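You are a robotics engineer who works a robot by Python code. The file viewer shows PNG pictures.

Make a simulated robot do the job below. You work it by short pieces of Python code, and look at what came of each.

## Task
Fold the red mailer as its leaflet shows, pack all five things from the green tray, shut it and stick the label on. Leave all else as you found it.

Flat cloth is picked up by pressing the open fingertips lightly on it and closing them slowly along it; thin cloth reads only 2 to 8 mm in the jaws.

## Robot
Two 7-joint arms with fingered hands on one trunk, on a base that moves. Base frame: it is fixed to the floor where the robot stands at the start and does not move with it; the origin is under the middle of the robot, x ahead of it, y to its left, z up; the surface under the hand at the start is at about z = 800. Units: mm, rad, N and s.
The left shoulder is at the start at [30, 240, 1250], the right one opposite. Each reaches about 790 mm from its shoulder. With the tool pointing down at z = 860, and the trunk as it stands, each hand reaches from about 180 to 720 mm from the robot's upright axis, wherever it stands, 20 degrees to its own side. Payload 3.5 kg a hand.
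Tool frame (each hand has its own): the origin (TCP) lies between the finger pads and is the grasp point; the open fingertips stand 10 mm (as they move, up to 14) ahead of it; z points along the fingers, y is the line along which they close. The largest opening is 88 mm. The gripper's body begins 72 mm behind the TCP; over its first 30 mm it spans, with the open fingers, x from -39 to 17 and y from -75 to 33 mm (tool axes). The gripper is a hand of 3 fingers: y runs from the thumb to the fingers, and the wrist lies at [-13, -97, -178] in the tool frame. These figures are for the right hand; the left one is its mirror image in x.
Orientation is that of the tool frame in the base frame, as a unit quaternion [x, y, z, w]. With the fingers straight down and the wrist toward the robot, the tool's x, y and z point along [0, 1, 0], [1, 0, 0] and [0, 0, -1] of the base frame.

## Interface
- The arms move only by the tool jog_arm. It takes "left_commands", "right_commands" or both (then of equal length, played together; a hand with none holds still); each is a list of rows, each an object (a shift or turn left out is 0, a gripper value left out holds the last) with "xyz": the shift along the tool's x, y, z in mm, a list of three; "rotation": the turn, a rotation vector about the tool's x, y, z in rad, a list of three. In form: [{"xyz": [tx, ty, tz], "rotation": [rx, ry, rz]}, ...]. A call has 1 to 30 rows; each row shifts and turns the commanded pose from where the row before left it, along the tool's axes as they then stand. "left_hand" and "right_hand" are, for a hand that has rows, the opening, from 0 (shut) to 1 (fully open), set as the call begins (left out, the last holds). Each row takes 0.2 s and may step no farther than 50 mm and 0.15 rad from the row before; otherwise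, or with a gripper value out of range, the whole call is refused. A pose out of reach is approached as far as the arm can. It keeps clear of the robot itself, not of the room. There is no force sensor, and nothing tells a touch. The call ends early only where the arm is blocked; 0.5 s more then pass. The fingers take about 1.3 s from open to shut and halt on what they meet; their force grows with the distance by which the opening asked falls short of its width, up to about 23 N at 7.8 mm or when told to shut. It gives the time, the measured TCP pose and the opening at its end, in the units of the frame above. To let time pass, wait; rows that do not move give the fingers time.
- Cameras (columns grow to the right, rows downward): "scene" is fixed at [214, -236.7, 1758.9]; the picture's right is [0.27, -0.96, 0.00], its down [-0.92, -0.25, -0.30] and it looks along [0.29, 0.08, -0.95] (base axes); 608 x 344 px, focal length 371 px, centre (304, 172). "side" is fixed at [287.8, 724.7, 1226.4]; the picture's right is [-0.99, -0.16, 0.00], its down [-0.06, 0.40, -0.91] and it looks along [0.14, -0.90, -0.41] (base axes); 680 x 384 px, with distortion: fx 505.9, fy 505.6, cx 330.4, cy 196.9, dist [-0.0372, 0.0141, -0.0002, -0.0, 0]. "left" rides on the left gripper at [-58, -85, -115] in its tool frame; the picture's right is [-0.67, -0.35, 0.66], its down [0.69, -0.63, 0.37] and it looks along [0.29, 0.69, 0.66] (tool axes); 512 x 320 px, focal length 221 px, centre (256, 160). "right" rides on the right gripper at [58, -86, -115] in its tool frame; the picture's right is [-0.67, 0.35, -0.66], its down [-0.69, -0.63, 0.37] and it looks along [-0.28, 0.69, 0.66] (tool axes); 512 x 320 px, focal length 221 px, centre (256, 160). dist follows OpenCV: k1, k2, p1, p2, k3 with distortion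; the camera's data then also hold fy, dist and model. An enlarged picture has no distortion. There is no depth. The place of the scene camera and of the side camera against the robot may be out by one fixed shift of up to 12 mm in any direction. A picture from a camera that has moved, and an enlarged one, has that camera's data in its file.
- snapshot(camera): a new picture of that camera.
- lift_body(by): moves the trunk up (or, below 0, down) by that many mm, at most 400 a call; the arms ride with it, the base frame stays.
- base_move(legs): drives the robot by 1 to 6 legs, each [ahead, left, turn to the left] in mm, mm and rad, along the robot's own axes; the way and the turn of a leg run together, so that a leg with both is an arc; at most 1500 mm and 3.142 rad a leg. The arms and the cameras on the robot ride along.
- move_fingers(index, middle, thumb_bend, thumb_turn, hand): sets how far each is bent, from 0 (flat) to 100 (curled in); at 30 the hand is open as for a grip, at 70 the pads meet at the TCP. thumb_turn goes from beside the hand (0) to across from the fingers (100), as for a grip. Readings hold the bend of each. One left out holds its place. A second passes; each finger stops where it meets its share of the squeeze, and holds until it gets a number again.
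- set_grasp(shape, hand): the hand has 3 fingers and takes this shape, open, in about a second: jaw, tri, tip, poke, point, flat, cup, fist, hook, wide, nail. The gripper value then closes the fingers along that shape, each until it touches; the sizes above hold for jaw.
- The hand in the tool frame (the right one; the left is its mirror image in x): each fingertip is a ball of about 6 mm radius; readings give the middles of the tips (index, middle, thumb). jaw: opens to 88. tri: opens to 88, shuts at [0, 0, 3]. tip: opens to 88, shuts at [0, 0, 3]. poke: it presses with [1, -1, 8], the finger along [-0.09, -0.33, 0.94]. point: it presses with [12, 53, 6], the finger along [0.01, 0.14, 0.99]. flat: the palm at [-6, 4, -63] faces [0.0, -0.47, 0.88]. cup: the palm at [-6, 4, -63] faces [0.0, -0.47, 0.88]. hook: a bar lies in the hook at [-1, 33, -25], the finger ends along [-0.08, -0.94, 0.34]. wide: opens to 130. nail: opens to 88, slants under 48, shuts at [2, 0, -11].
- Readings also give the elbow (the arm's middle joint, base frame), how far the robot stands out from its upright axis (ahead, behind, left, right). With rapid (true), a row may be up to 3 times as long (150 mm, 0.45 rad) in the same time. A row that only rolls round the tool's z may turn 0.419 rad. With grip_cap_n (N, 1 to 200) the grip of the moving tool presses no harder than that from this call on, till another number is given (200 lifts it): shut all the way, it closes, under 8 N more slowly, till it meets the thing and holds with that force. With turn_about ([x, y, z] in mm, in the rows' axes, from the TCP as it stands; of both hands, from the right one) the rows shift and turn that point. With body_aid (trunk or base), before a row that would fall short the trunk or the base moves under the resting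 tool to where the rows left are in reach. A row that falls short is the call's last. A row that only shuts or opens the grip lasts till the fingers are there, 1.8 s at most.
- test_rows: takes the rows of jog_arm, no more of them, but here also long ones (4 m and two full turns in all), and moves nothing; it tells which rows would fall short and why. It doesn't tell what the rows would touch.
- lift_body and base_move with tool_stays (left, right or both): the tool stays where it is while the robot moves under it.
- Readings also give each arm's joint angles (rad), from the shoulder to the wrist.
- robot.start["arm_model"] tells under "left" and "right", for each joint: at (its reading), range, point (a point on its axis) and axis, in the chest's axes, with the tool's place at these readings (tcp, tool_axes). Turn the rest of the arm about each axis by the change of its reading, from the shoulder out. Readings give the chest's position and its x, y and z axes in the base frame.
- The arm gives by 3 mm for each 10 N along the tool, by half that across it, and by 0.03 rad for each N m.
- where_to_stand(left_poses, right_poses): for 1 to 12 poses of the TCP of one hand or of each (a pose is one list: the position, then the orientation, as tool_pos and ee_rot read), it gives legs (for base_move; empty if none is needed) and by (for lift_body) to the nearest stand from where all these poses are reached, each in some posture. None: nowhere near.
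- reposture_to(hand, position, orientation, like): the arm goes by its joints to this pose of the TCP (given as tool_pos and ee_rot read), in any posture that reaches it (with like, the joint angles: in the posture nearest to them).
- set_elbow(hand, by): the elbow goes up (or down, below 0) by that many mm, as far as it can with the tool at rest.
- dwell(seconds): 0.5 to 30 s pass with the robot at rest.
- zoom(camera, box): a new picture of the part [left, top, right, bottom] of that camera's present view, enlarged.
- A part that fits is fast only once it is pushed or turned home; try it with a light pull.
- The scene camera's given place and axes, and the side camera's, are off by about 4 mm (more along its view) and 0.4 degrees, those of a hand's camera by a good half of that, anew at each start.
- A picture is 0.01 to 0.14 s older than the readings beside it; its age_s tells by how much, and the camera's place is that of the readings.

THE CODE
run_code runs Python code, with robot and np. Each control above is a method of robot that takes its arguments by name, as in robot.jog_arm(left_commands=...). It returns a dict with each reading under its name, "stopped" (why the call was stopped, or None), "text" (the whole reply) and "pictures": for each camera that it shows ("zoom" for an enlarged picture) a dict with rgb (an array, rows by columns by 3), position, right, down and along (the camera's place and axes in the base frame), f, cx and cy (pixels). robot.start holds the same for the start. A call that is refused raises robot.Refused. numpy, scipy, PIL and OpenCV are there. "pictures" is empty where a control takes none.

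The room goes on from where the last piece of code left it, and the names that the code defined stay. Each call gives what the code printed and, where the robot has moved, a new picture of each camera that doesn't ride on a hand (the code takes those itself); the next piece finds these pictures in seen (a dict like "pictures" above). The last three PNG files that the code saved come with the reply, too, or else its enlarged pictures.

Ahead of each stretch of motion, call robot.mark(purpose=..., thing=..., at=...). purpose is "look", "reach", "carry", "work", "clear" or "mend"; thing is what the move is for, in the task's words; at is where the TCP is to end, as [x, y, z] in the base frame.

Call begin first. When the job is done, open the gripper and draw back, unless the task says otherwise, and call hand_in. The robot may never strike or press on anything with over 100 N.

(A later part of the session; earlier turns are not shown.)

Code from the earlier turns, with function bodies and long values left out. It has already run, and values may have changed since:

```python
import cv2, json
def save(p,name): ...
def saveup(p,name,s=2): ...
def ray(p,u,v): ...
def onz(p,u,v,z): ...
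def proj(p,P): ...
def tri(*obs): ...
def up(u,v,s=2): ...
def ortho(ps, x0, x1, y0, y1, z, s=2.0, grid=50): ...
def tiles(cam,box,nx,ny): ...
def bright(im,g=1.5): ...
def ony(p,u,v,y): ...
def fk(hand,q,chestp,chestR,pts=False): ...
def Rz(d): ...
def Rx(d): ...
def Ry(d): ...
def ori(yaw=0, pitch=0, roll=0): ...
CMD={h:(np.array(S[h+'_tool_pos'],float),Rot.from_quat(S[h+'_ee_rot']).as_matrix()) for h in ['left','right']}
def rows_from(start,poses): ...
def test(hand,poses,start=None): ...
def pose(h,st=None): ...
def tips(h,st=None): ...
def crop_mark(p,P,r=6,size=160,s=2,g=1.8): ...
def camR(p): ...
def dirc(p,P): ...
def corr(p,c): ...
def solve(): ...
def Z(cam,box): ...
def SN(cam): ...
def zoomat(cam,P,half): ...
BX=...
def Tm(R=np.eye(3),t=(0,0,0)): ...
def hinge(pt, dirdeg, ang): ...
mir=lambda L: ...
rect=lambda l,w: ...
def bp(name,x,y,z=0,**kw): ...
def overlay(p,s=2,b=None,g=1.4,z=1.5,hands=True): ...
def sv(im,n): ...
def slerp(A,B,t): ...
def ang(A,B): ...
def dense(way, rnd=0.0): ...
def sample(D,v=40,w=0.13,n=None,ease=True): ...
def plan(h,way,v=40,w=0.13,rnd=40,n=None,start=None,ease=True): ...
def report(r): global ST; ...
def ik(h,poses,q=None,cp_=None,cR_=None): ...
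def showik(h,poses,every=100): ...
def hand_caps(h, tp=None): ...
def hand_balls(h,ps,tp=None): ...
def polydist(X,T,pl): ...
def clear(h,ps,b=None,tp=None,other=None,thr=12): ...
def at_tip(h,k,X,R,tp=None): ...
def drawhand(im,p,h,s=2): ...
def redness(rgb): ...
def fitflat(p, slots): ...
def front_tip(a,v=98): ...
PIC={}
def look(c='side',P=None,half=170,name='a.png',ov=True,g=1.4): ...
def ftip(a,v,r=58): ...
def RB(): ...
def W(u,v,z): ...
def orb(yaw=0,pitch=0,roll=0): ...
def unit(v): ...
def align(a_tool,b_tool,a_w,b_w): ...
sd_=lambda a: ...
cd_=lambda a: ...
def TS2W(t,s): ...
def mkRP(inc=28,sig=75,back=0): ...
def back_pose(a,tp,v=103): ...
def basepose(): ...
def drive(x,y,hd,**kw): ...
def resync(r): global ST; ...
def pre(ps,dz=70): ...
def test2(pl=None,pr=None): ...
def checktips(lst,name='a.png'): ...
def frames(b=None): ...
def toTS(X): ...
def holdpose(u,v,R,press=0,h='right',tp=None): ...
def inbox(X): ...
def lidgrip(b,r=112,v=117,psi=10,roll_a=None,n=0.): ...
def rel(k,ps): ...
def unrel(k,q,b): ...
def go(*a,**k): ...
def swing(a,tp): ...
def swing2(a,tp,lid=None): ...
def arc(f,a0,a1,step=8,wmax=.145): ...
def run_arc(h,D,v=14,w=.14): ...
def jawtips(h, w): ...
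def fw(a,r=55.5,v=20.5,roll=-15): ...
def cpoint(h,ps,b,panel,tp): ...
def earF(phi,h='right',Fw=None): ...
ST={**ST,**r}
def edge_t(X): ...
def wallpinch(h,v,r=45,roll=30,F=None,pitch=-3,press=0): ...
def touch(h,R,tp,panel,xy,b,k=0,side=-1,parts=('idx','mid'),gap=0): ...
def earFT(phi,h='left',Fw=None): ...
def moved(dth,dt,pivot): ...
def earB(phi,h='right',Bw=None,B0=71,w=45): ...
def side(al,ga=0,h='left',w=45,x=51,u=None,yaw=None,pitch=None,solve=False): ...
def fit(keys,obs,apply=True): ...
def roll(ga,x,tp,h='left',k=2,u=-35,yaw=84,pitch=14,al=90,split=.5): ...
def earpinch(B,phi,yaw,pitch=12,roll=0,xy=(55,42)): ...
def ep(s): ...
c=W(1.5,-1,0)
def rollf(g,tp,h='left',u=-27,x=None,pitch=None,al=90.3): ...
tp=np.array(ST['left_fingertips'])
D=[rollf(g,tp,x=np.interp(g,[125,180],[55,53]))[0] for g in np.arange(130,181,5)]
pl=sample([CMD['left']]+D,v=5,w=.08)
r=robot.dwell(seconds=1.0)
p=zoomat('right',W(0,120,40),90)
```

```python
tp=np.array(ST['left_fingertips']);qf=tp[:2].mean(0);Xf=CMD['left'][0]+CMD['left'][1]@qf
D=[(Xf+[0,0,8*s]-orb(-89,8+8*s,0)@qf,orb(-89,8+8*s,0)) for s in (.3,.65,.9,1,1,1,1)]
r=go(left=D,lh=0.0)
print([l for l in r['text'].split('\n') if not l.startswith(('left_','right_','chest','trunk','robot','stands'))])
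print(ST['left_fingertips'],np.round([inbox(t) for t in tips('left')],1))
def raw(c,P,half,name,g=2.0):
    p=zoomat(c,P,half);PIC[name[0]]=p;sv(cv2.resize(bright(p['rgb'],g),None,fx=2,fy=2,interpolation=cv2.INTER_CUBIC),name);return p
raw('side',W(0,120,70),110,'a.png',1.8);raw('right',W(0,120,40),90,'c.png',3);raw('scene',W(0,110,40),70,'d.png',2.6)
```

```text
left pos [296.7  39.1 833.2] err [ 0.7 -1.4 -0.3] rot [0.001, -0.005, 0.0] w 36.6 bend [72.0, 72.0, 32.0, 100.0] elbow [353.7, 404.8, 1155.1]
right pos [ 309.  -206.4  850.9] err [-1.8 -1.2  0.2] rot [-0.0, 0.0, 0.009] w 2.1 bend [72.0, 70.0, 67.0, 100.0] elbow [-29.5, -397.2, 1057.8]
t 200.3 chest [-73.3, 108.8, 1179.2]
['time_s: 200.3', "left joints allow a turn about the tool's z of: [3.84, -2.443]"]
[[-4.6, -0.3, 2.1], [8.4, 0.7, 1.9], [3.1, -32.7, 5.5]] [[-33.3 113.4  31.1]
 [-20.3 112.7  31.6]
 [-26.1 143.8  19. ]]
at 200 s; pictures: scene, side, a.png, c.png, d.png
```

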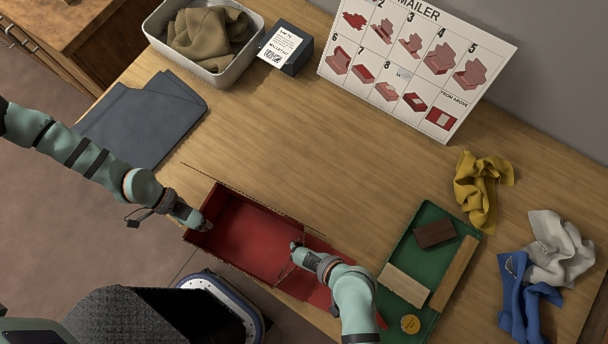

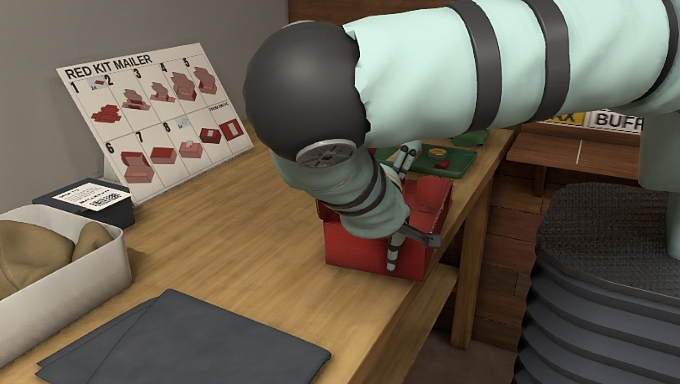

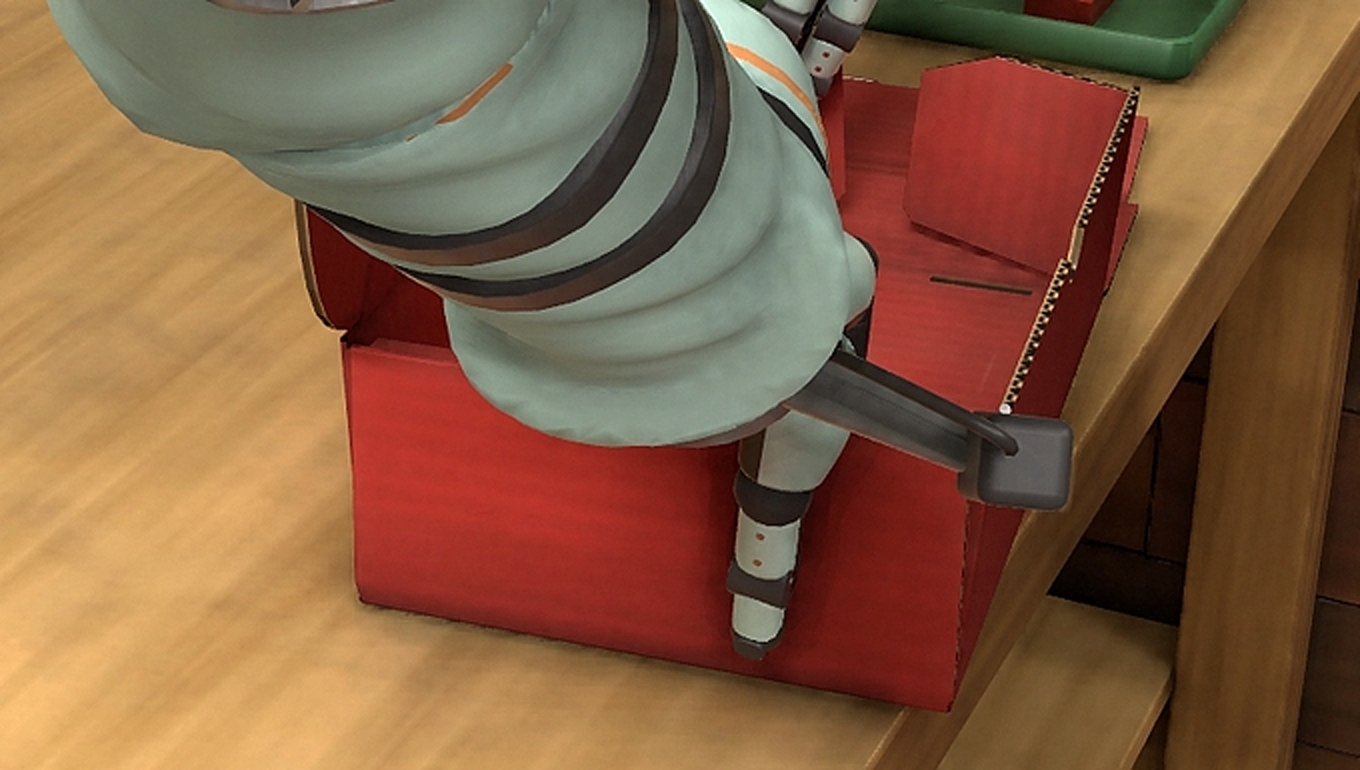

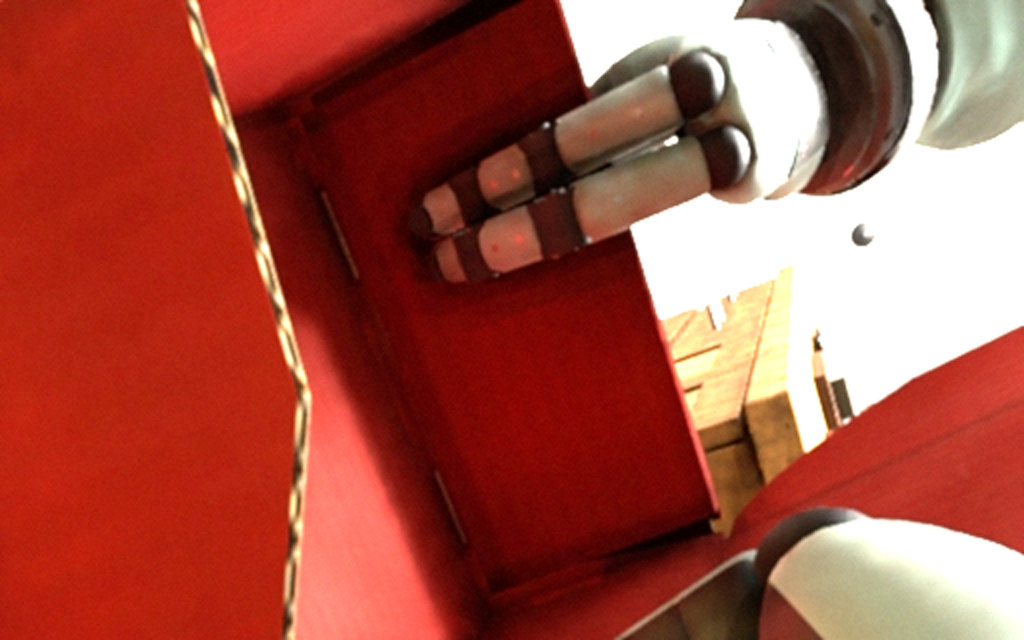

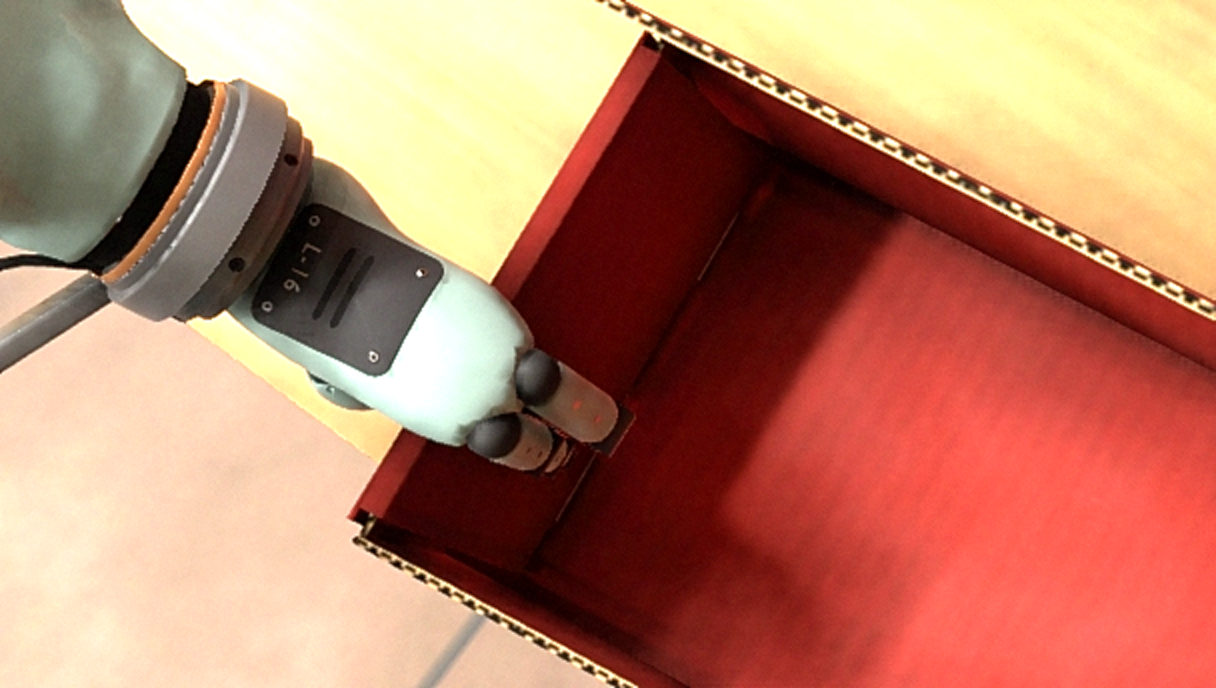

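```python
r=robot.move_fingers(index=80,middle=80,thumb_bend=75,hand='left');report(r)
def extra(r): print([l for l in r['text'].split('\n') if not l.startswith(('left_','right_','chest','trunk','robot','stands','time_s')) and 'allow a turn' not in l])
extra(r)
print(ST['left_fingertips'],np.round([inbox(t) for t in tips('left')],1))
raw('side',W(0,120,70),110,'a.png',1.8);raw('right',W(0,125,15),60,'c.png',3.5);raw('scene',W(0,120,20),55,'d.png',3)
```

```text
left pos [296.4  38.9 833.3] err [ 0.4 -1.6 -0.2] rot [-0.005, -0.003, 0.0] w 28.1 bend [68.0, 73.0, 46.0, 100.0] elbow [350.8, 404.0, 1153.7]
right pos [ 309.  -206.3  850.5] err [-1.8 -1.1 -0.2] rot [-0.0, 0.0, 0.009] w 2.1 bend [72.0, 70.0, 67.0, 100.0] elbow [-29.5, -397.2, 1057.8]
t 201.5 chest [-73.4, 108.7, 1179.2]
[]
[[-5.0, 5.5, 4.0], [10.3, 0.4, -0.7], [1.7, -36.2, 1.8]] [[-33.9 107.   31. ]
 [-18.7 113.5  34.1]
 [-27.8 147.8  21.5]]
at 202 s; pictures: scene, side, a.png, c.png, d.png
```

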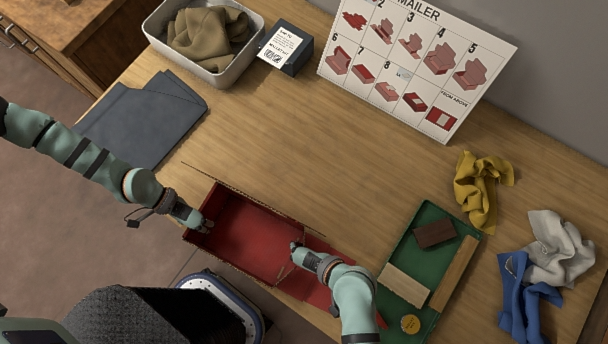

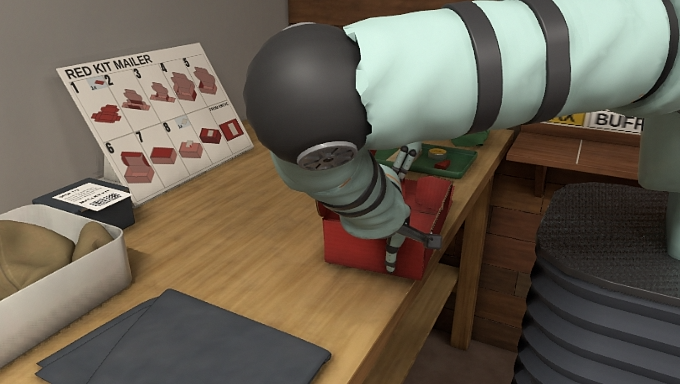

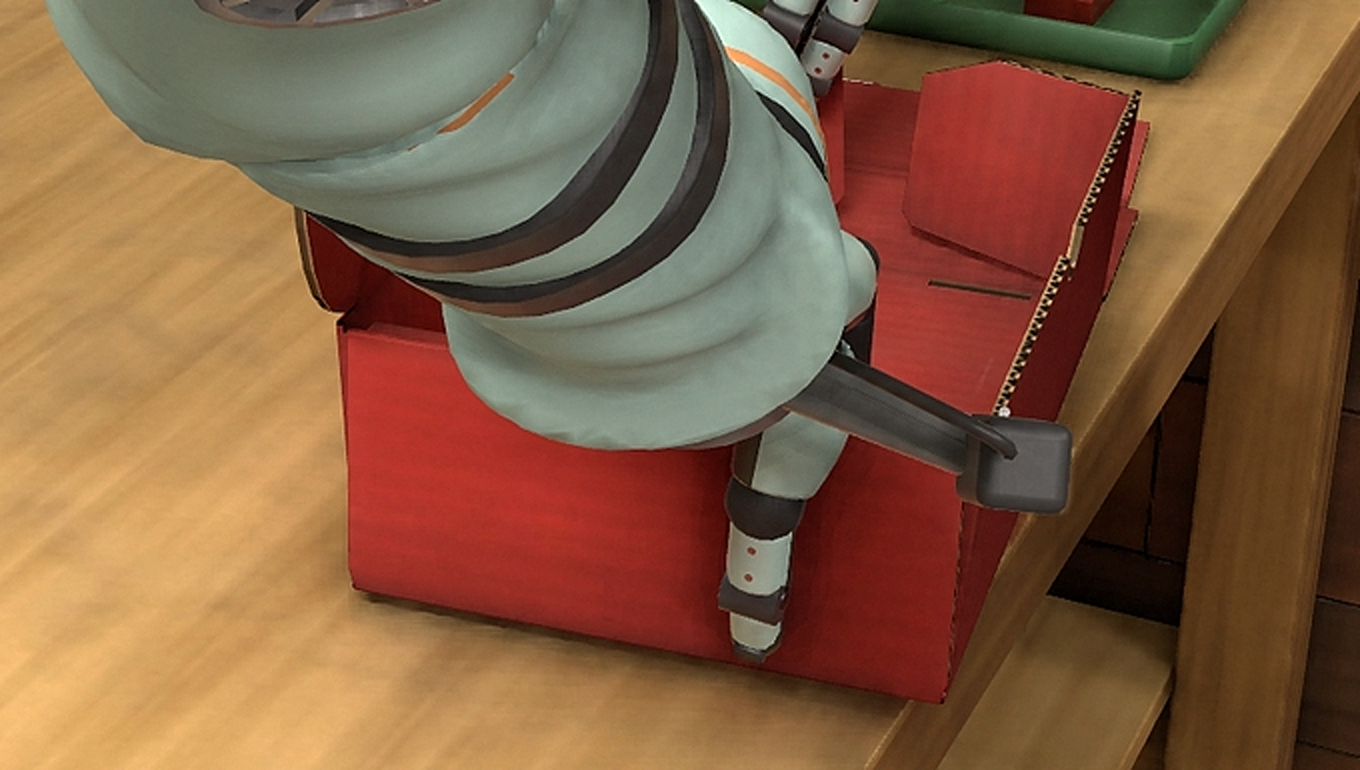

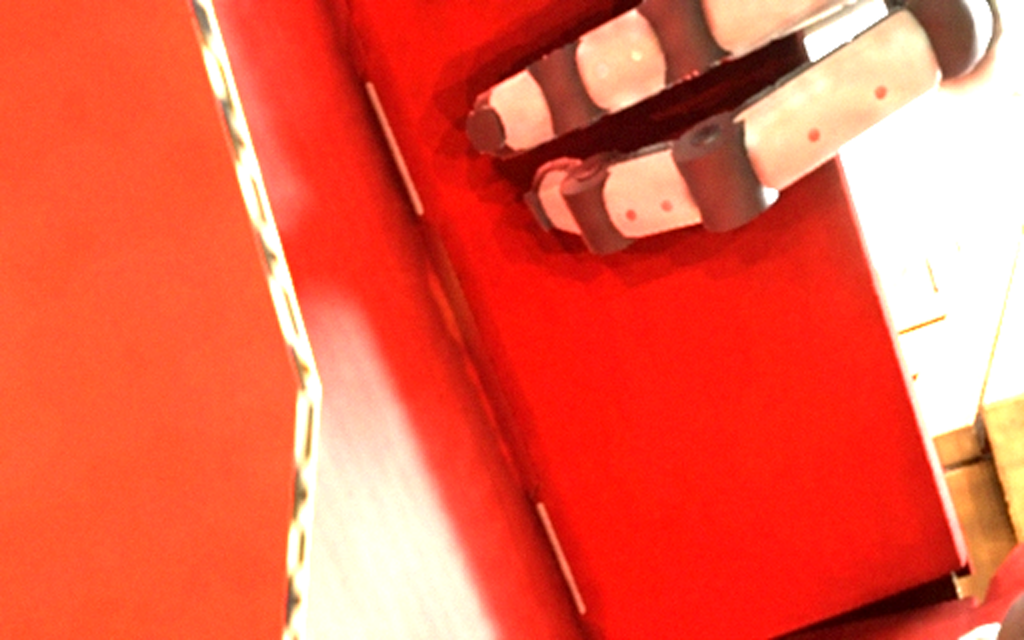

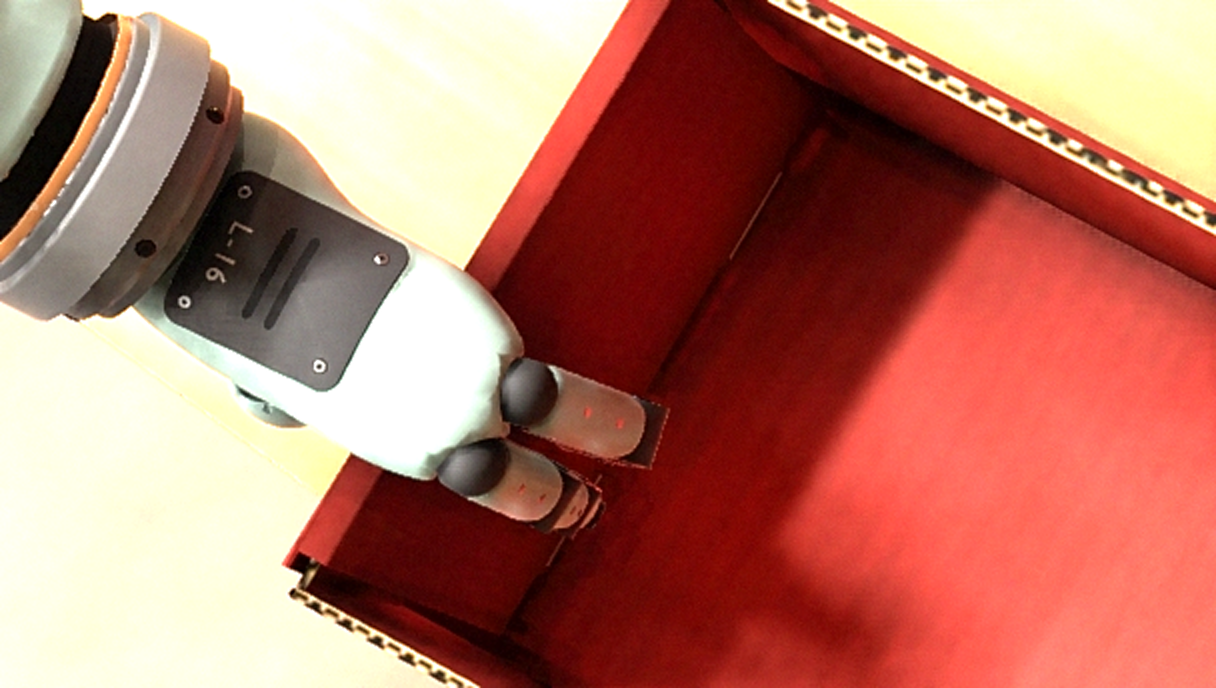

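```python
r=robot.dwell(seconds=1.0);report(r);extra(r)
print(ST['left_fingertips'],np.round([inbox(t) for t in tips('left')],1))
raw('side',W(0,120,70),110,'a.png',1.8);raw('right',W(0,120,40),90,'c.png',3);raw('left',W(-50,120,30),150,'b.png',2.5)
```

```text
left pos [296.4  39.5 833.5] err [ 0.4 -1.   0. ] rot [-0.005, -0.003, 0.0] w 25.2 bend [68.0, 73.0, 50.0, 100.0] elbow [350.8, 404.0, 1153.7]
right pos [ 309.  -206.1  850.6] err [-1.8 -0.9 -0.1] rot [-0.0, 0.0, 0.009] w 2.0 bend [72.0, 70.0, 67.0, 100.0] elbow [-29.5, -397.2, 1057.8]
t 202.5 chest [-73.5, 109.1, 1179.2]
[]
[[-5.0, 5.5, 4.0], [10.2, 1.9, -1.9], [1.6, -32.9, 2.3]] [[-34.  107.6  31.2]
 [-18.9 113.   35.9]
 [-28.  145.1  22.1]]
at 203 s; pictures: scene, side, a.png, c.png, b.png
```

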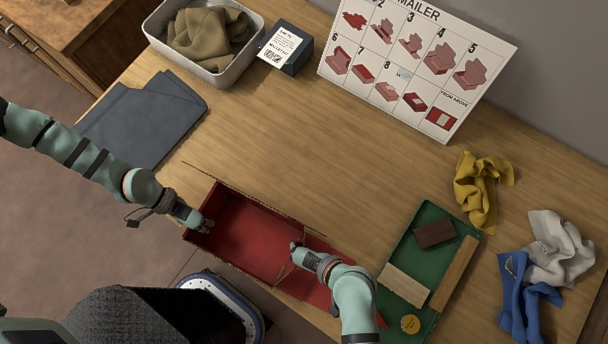

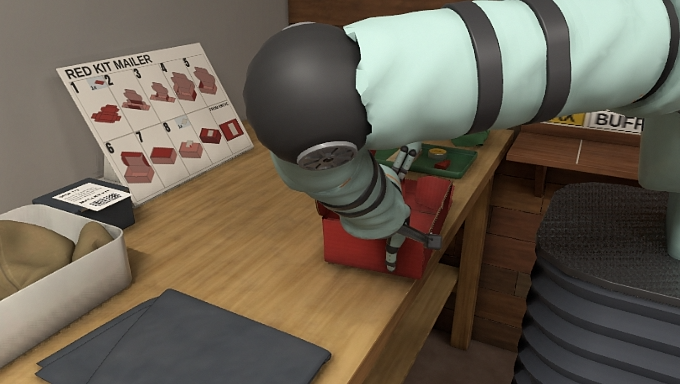

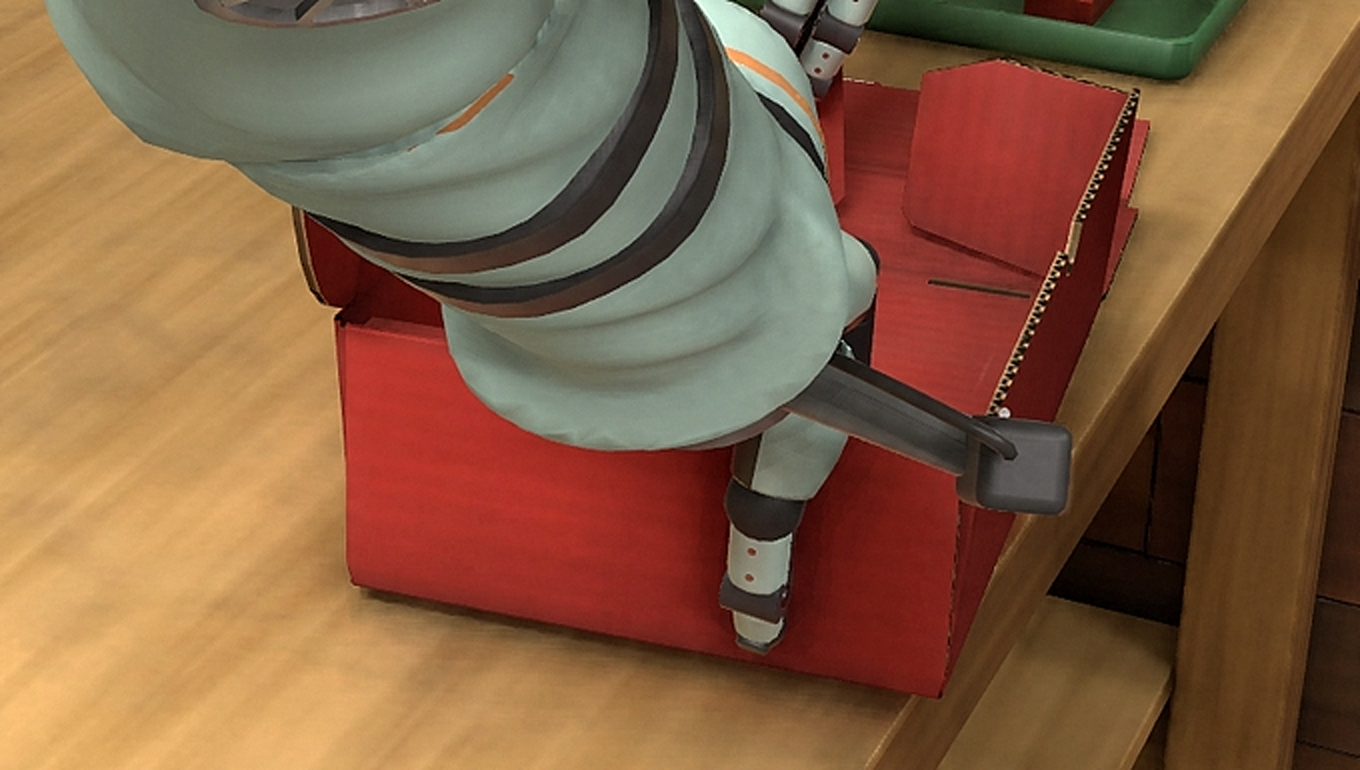

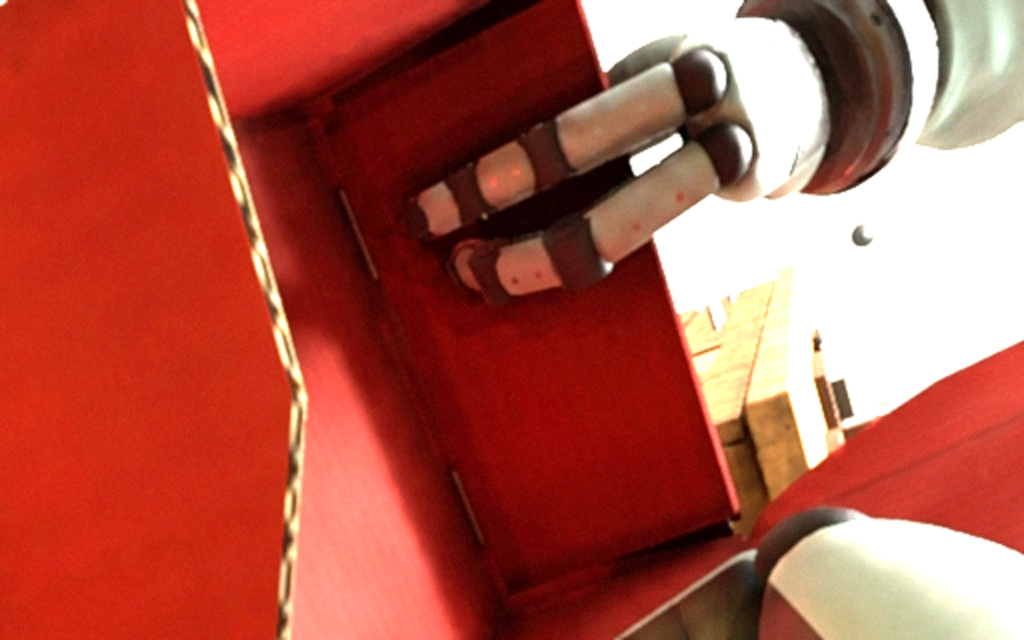

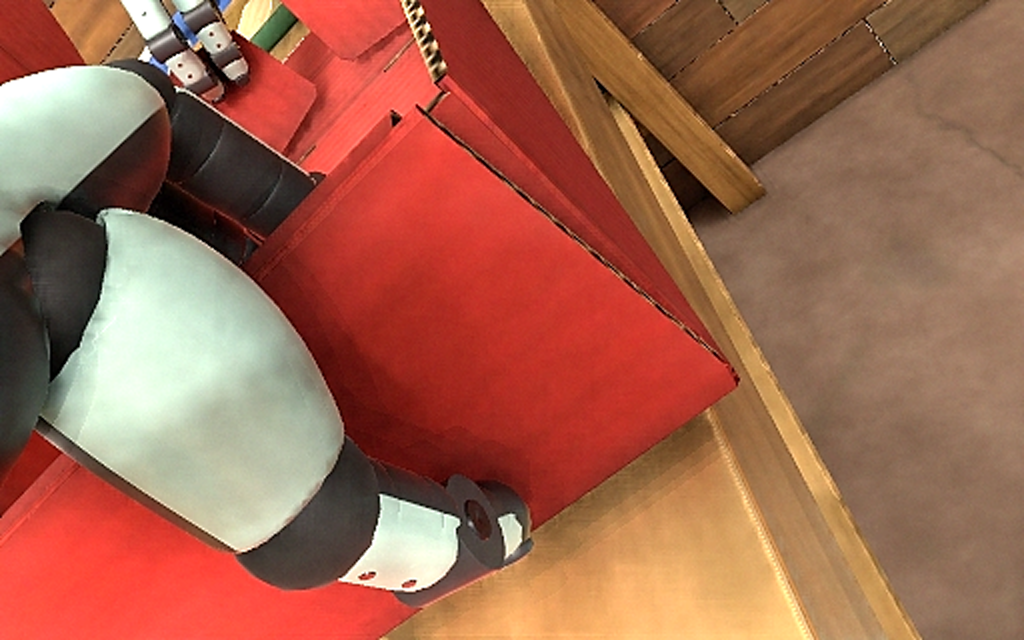

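```python
raw('scene',W(0,0,40),130,'d.png',2.2)
c=W(0,15,0);BX.update(x=c[0],y=c[1],rl=2,z=4,sL=85,iL=82)
fit(['x','y','th','z','rl','F','oL'],[('a','base',(77.5,124.2,-1.5),(353,584)),('a','base',(-77.5,124.2,-1.5),(941,697)),('a','oL',(74,-77.5,-1.5),(345,331)),('a','F',(73,120.3,0),(1135,92)),('a','base',(-40.7,-117),(980,288)),
 ('b','base',(-77.5,124.2,-1.5),(738,382)),('b','oL',(74,77.5,-1.5),(425,114)),('b','F',(73,-120.3,0),(441,77)),('c','base',(-76.5,121),(232,122))])
for s in (60,75,90):
    BX['sL']=s;BX['iL']=165-s
    fit(['iL'],[('c','iL',(74,40.7,-1.5),(359,234)),('c','iL',(74,-40.7,-1.5),(468,507))])
    print(s,BX['iL'],inbox(bp('iL',74,0)),(frames()['base'][:3,:3].T@(bp('iL',74,0)-frames()['base'][:3,3])))
BX['sL']=80;fit(['sL','iL'],[('c','iL',(74,40.7,-1.5),(359,234)),('c','iL',(74,-40.7,-1.5),(468,507)),('c','iL',(0,-73.5,-1.5),(730,518))])
sv(overlay(PIC['c'],g=3),'c.png');sv(overlay(PIC['b'],g=2.5),'b.png');sv(overlay(PIC['d'],g=2.2),'d.png')
```

```text
{'x': 308.4, 'y': -71.9, 'th': -0.2126, 'z': -1.4, 'rl': 1.2, 'F': 85.4, 'oL': 87.8} res mm [ 0.7  0.9  1.8  0.2  0.5  2.9  2.6  2.6 20.5]
{'iL': 122.1} res mm [3.3 0.7]
60 122.07523788154046 [ -0.  120.2   5.9] [  0.  120.3   3.1]
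{'iL': 109.8} res mm [3.3 0.2]
75 109.81432868705365 [  0.  123.1   4.6] [  0.  123.2   1.8]
{'iL': 97.5} res mm [3.3 1.1]
90 97.49398466466954 [  0.  126.3   3.3] [  0.  126.4   0.5]
{'sL': 76.6, 'iL': 108.5} res mm [3.3 0.3 5.7]
at 203 s; pictures: c.png, b.png, d.png
```

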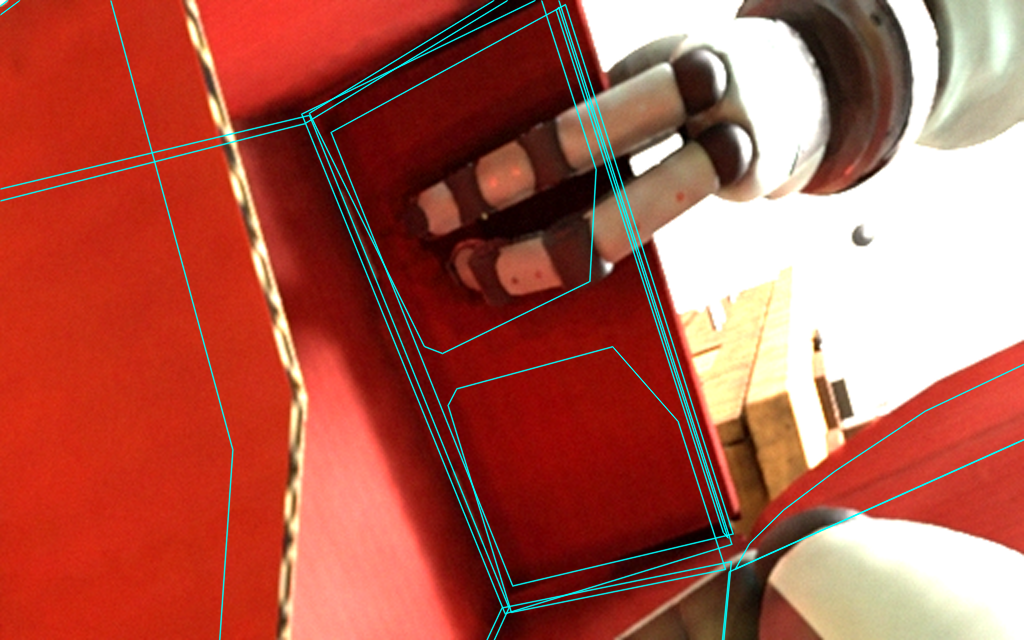

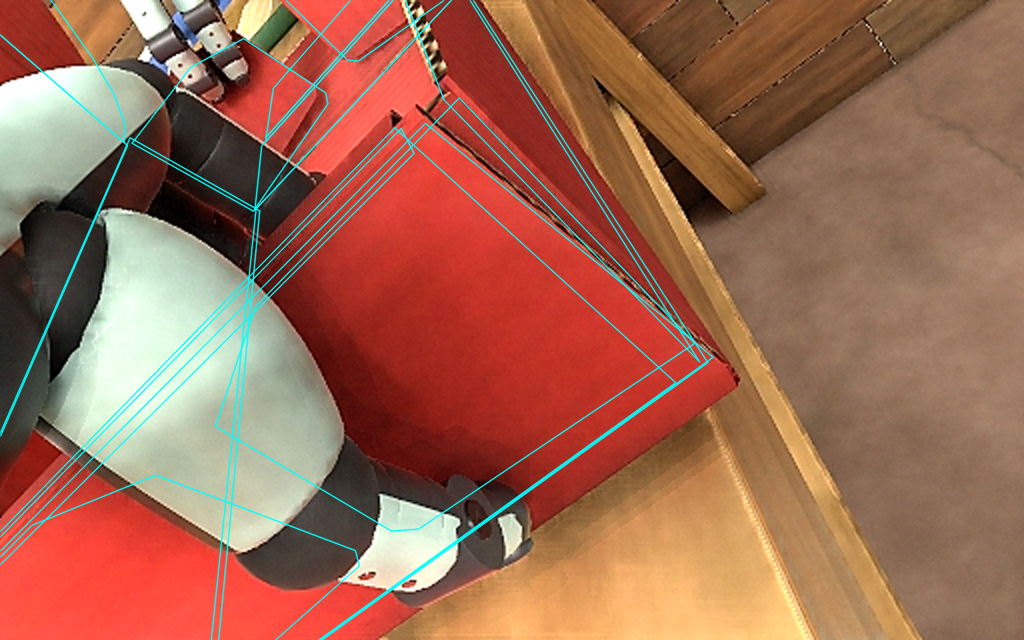

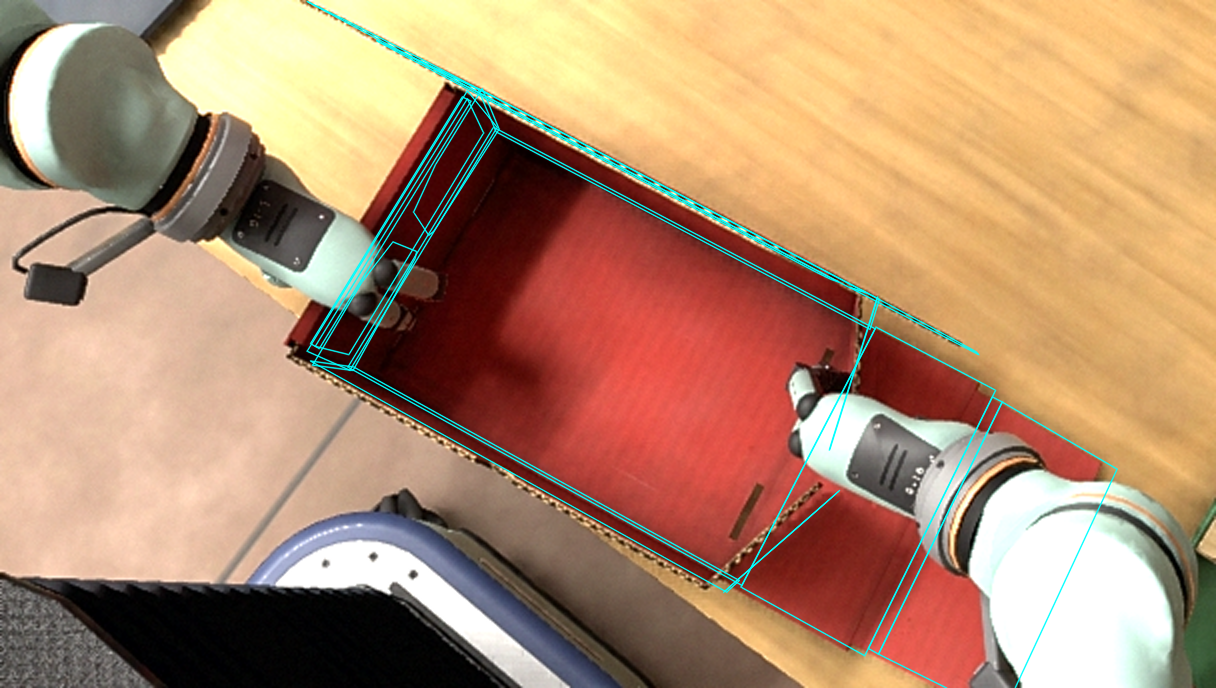

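```python
fit(['x','y','th','z','rl','F','oL'],[('a','base',(77.5,124.2,-1.5),(353,584)),('a','base',(-77.5,124.2,-1.5),(941,697)),('a','oL',(74,-77.5,-1.5),(345,331)),('a','F',(73,120.3,0),(1135,92)),('a','base',(-40.7,-117),(980,288)),
 ('b','base',(-77.5,124.2,-1.5),(738,382)),('b','oL',(74,77.5,-1.5),(425,114)),('b','F',(73,-120.3,0),(441,77)),('d','oL',(74,-77.5,-1.5),(447,86)),('d','oL',(74,77.5,-1.5),(287,340)),('d','F',(73,120.3,0),(706,586)),('d','base',(-40.7,-117),(746,512))])
BX['sL']=85;BX['iL']=80
fit(['sL','iL'],[('c','iL',(74,40.7,-1.5),(359,234)),('c','iL',(74,-40.7,-1.5),(468,507)),('d','iL',(74,-40.7,-1.5),(483,197)),('b','iL',(0,73.5,-1.5),(391,112))])
Tb=frames()['base'];print('strip in base',Tb[:3,:3].T@(bp('iL',74,0)-Tb[:3,3]))
p1=tri([(PIC['c'],up(468,507)),(PIC['d'],up(483,197))]) if False else None
sv(overlay(PIC['c'],g=3),'c.png');sv(overlay(PIC['b'],g=2.5),'b.png');raw('scene',W(20,110,10),45,'e.png',4)
```

```text
{'x': 308.3, 'y': -62.6, 'th': -0.2102, 'z': 3.5, 'rl': 1.6, 'F': 85.9, 'oL': 89.4} res mm [0.6 0.9 2.7 0.5 0.3 1.5 1.  0.9 1.7 2.6 1.4 0.8]
{'sL': 99.6, 'iL': 65.2} res mm [1.4 1.8 0.4 0.1]
strip in base [ 0.  97.3  1.9]
at 203 s; pictures: c.png, b.png, e.png
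```

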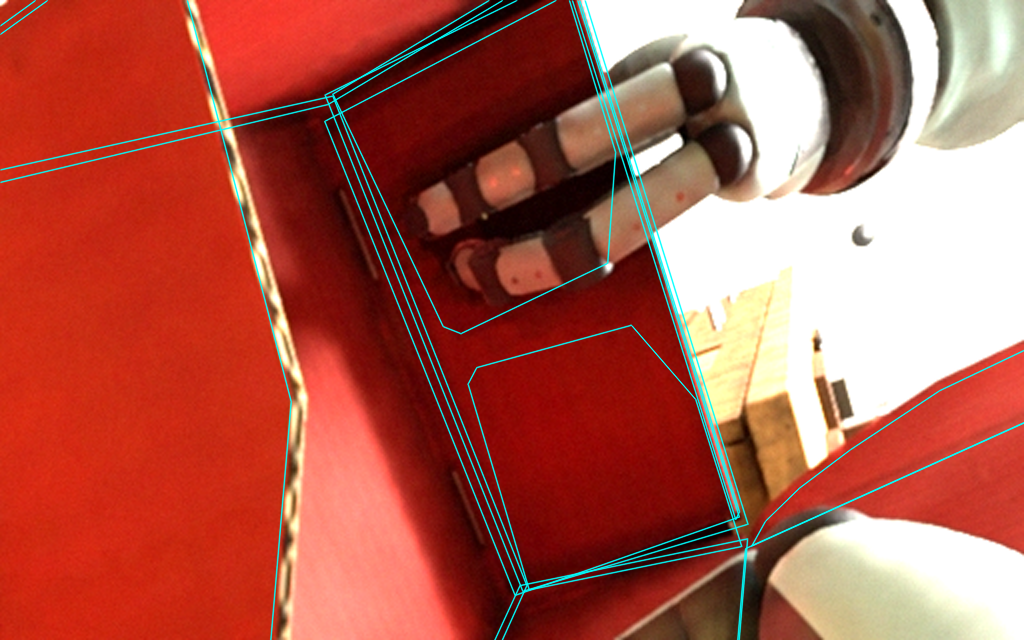

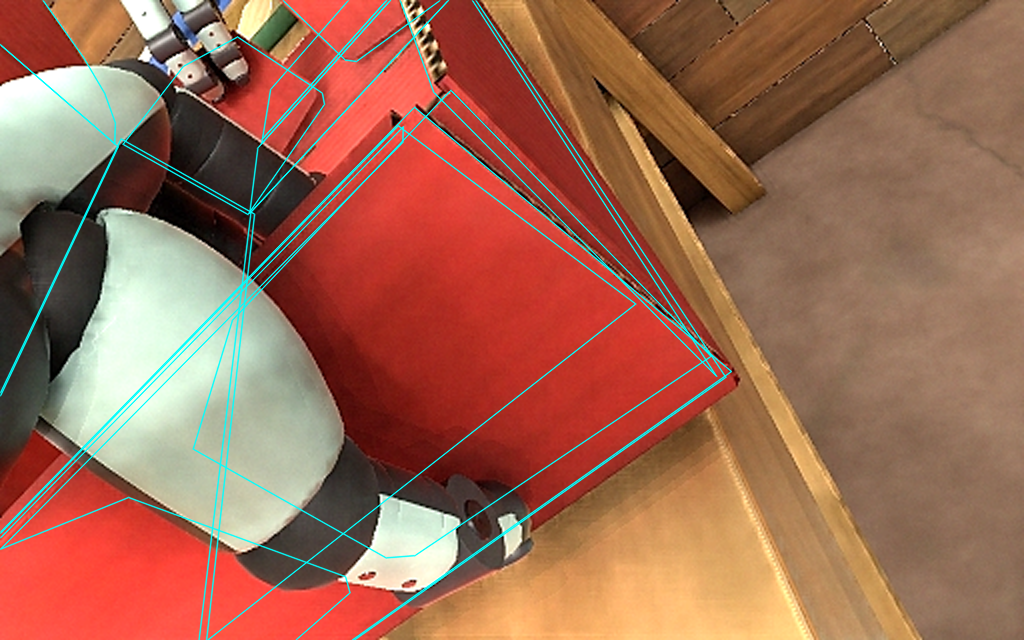

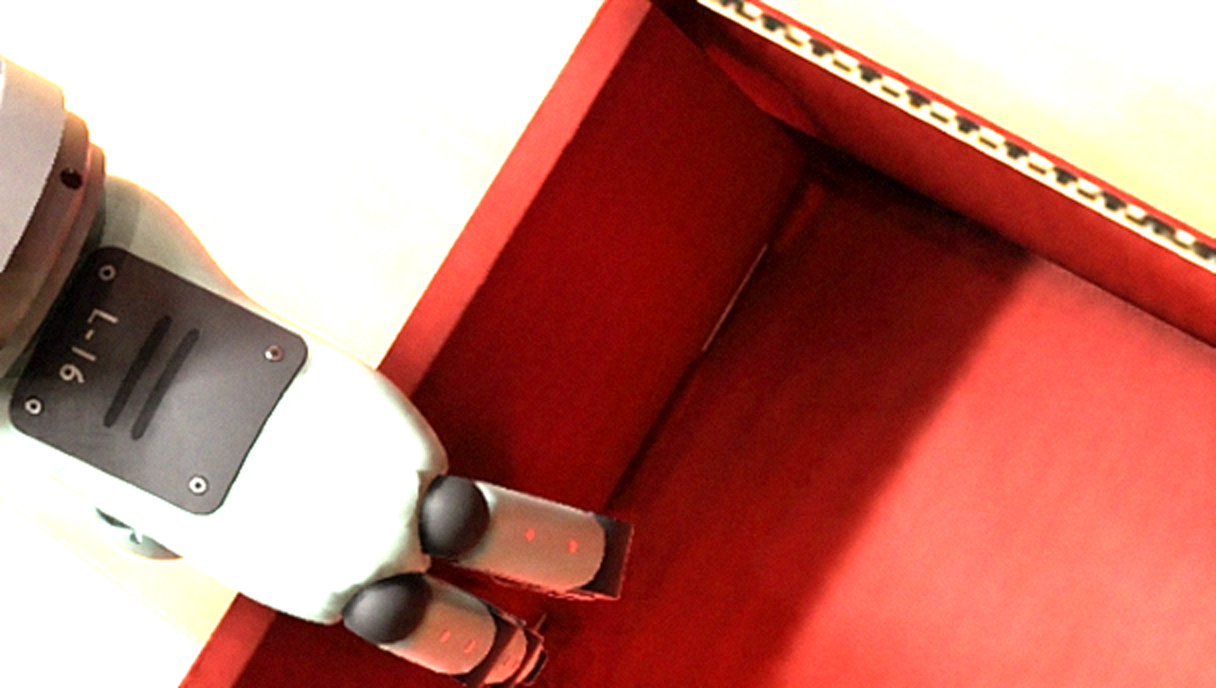

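```python
BX.update(B=85,lid=14,eBR=62,eFL=90,eBL=90,sL=95,iL=70)
Rh=orb(55,9,8);flat={'z':0,'rl':0}
HP=holdpose(-8,8,Rh)
P,R=CMD['right']
way=[(P+[0,0,52]+RB()@np.array([-8,0,0]),R),(W(-6,-30,100),slerp(R,Rh,.85)),(HP[0]+[0,0,45],Rh),(HP[0]+[0,0,8],Rh)]
pr=plan('right',way,v=30,w=.14,rnd=22)
for i,p in enumerate(pr): print(np.round(inbox(p[0])),clear('right',p,tp=jawtips('right',25 if i<5 else 0),other=('left',CMD['left']),thr=15))
print(test2(pr=pr+[HP]))
```

```text
[  30. -139.   67.] eBR:th3 0.1
[  25. -136.   93.] eBR:th3 13.4
[  18. -117.  102.] 
[ 12. -96. 102.] 
[  7. -76. 101.] 
[  1. -55. 101.] 
[ -4. -33.  97.] 
[ -7. -12.  80.] 
[-8.  4. 58.] 
[-8.  8. 32.] 
[-8.  8. 21.] base:mid3 4.1; table:th3 10.8
every row is in reach
at 203 s; pictures: scene, side
```

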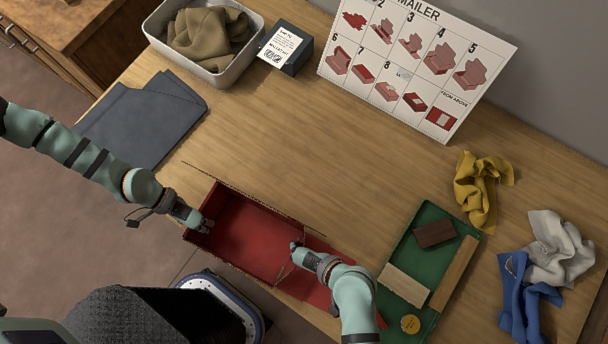

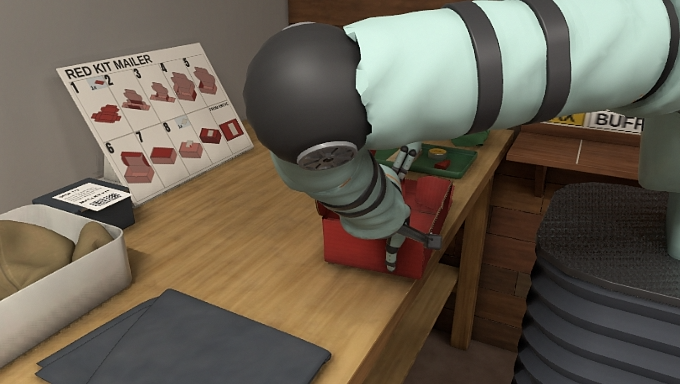

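```python
robot.mark(purpose='reach',thing='base of the red mailer (hold it down)',at=[float(x) for x in HP[0]])
r=go(right=[CMD['right']]*2+pr[:2],rh=0.22,quiet=True)
r=go(right=pr[2:],rh=0.0,quiet=True)
print(ST['right_fingertips'],ST['right_width'])
HP=holdpose(-8,8,Rh,press=9)
r=go(right=plan('right',[HP],v=4,ease=False)+[HP]*2);extra(r)
print(ST['left_fingertips'],np.round([inbox(t) for t in tips('left')],1),np.round([inbox(t) for t in tips('right')],1))
BX.update(z=0,rl=0)
look('side',P=W(0,120,70),half=110,name='a.png',g=1.8);raw('right',W(0,110,20),130,'c.png',2.5);look('scene',P=W(0,60,40),half=90,name='d.png',g=2.6)
```

```text
[[5.0, -1.8, 1.1], [-10.0, -0.8, 2.1], [-1.4, 1.0, 0.2]] 0.1
left pos [296.6  40.7 831.4] err [ 0.6  0.2 -2.1] rot [-0.005, -0.003, -0.002] w 23.0 bend [68.0, 74.0, 46.0, 100.0] elbow [350.3, 406.1, 1155.7]
right pos [299.9 -53.4 812.6] err [-2.3 -0.3  8.8] rot [0.002, -0.009, 0.003] w 0.1 bend [72.0, 72.0, 74.0, 100.0] elbow [34.3, -359.2, 1044.3]
t 208.6 chest [-76.2, 109.9, 1179.7]
[]
[[-5.0, 5.5, 4.0], [10.3, 1.3, -3.4], [1.2, -30.9, -0.2]] [[-37.7  91.9  29.1]
 [-22.8  98.9  35.1]
 [-33.5 128.4  23. ]] [[-15.3   8.8  11.9]
 [ -3.7   5.1   9.9]
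 [ -8.8   7.4  12.6]]
at 209 s; pictures: scene, side, a.png, c.png, d.png
```

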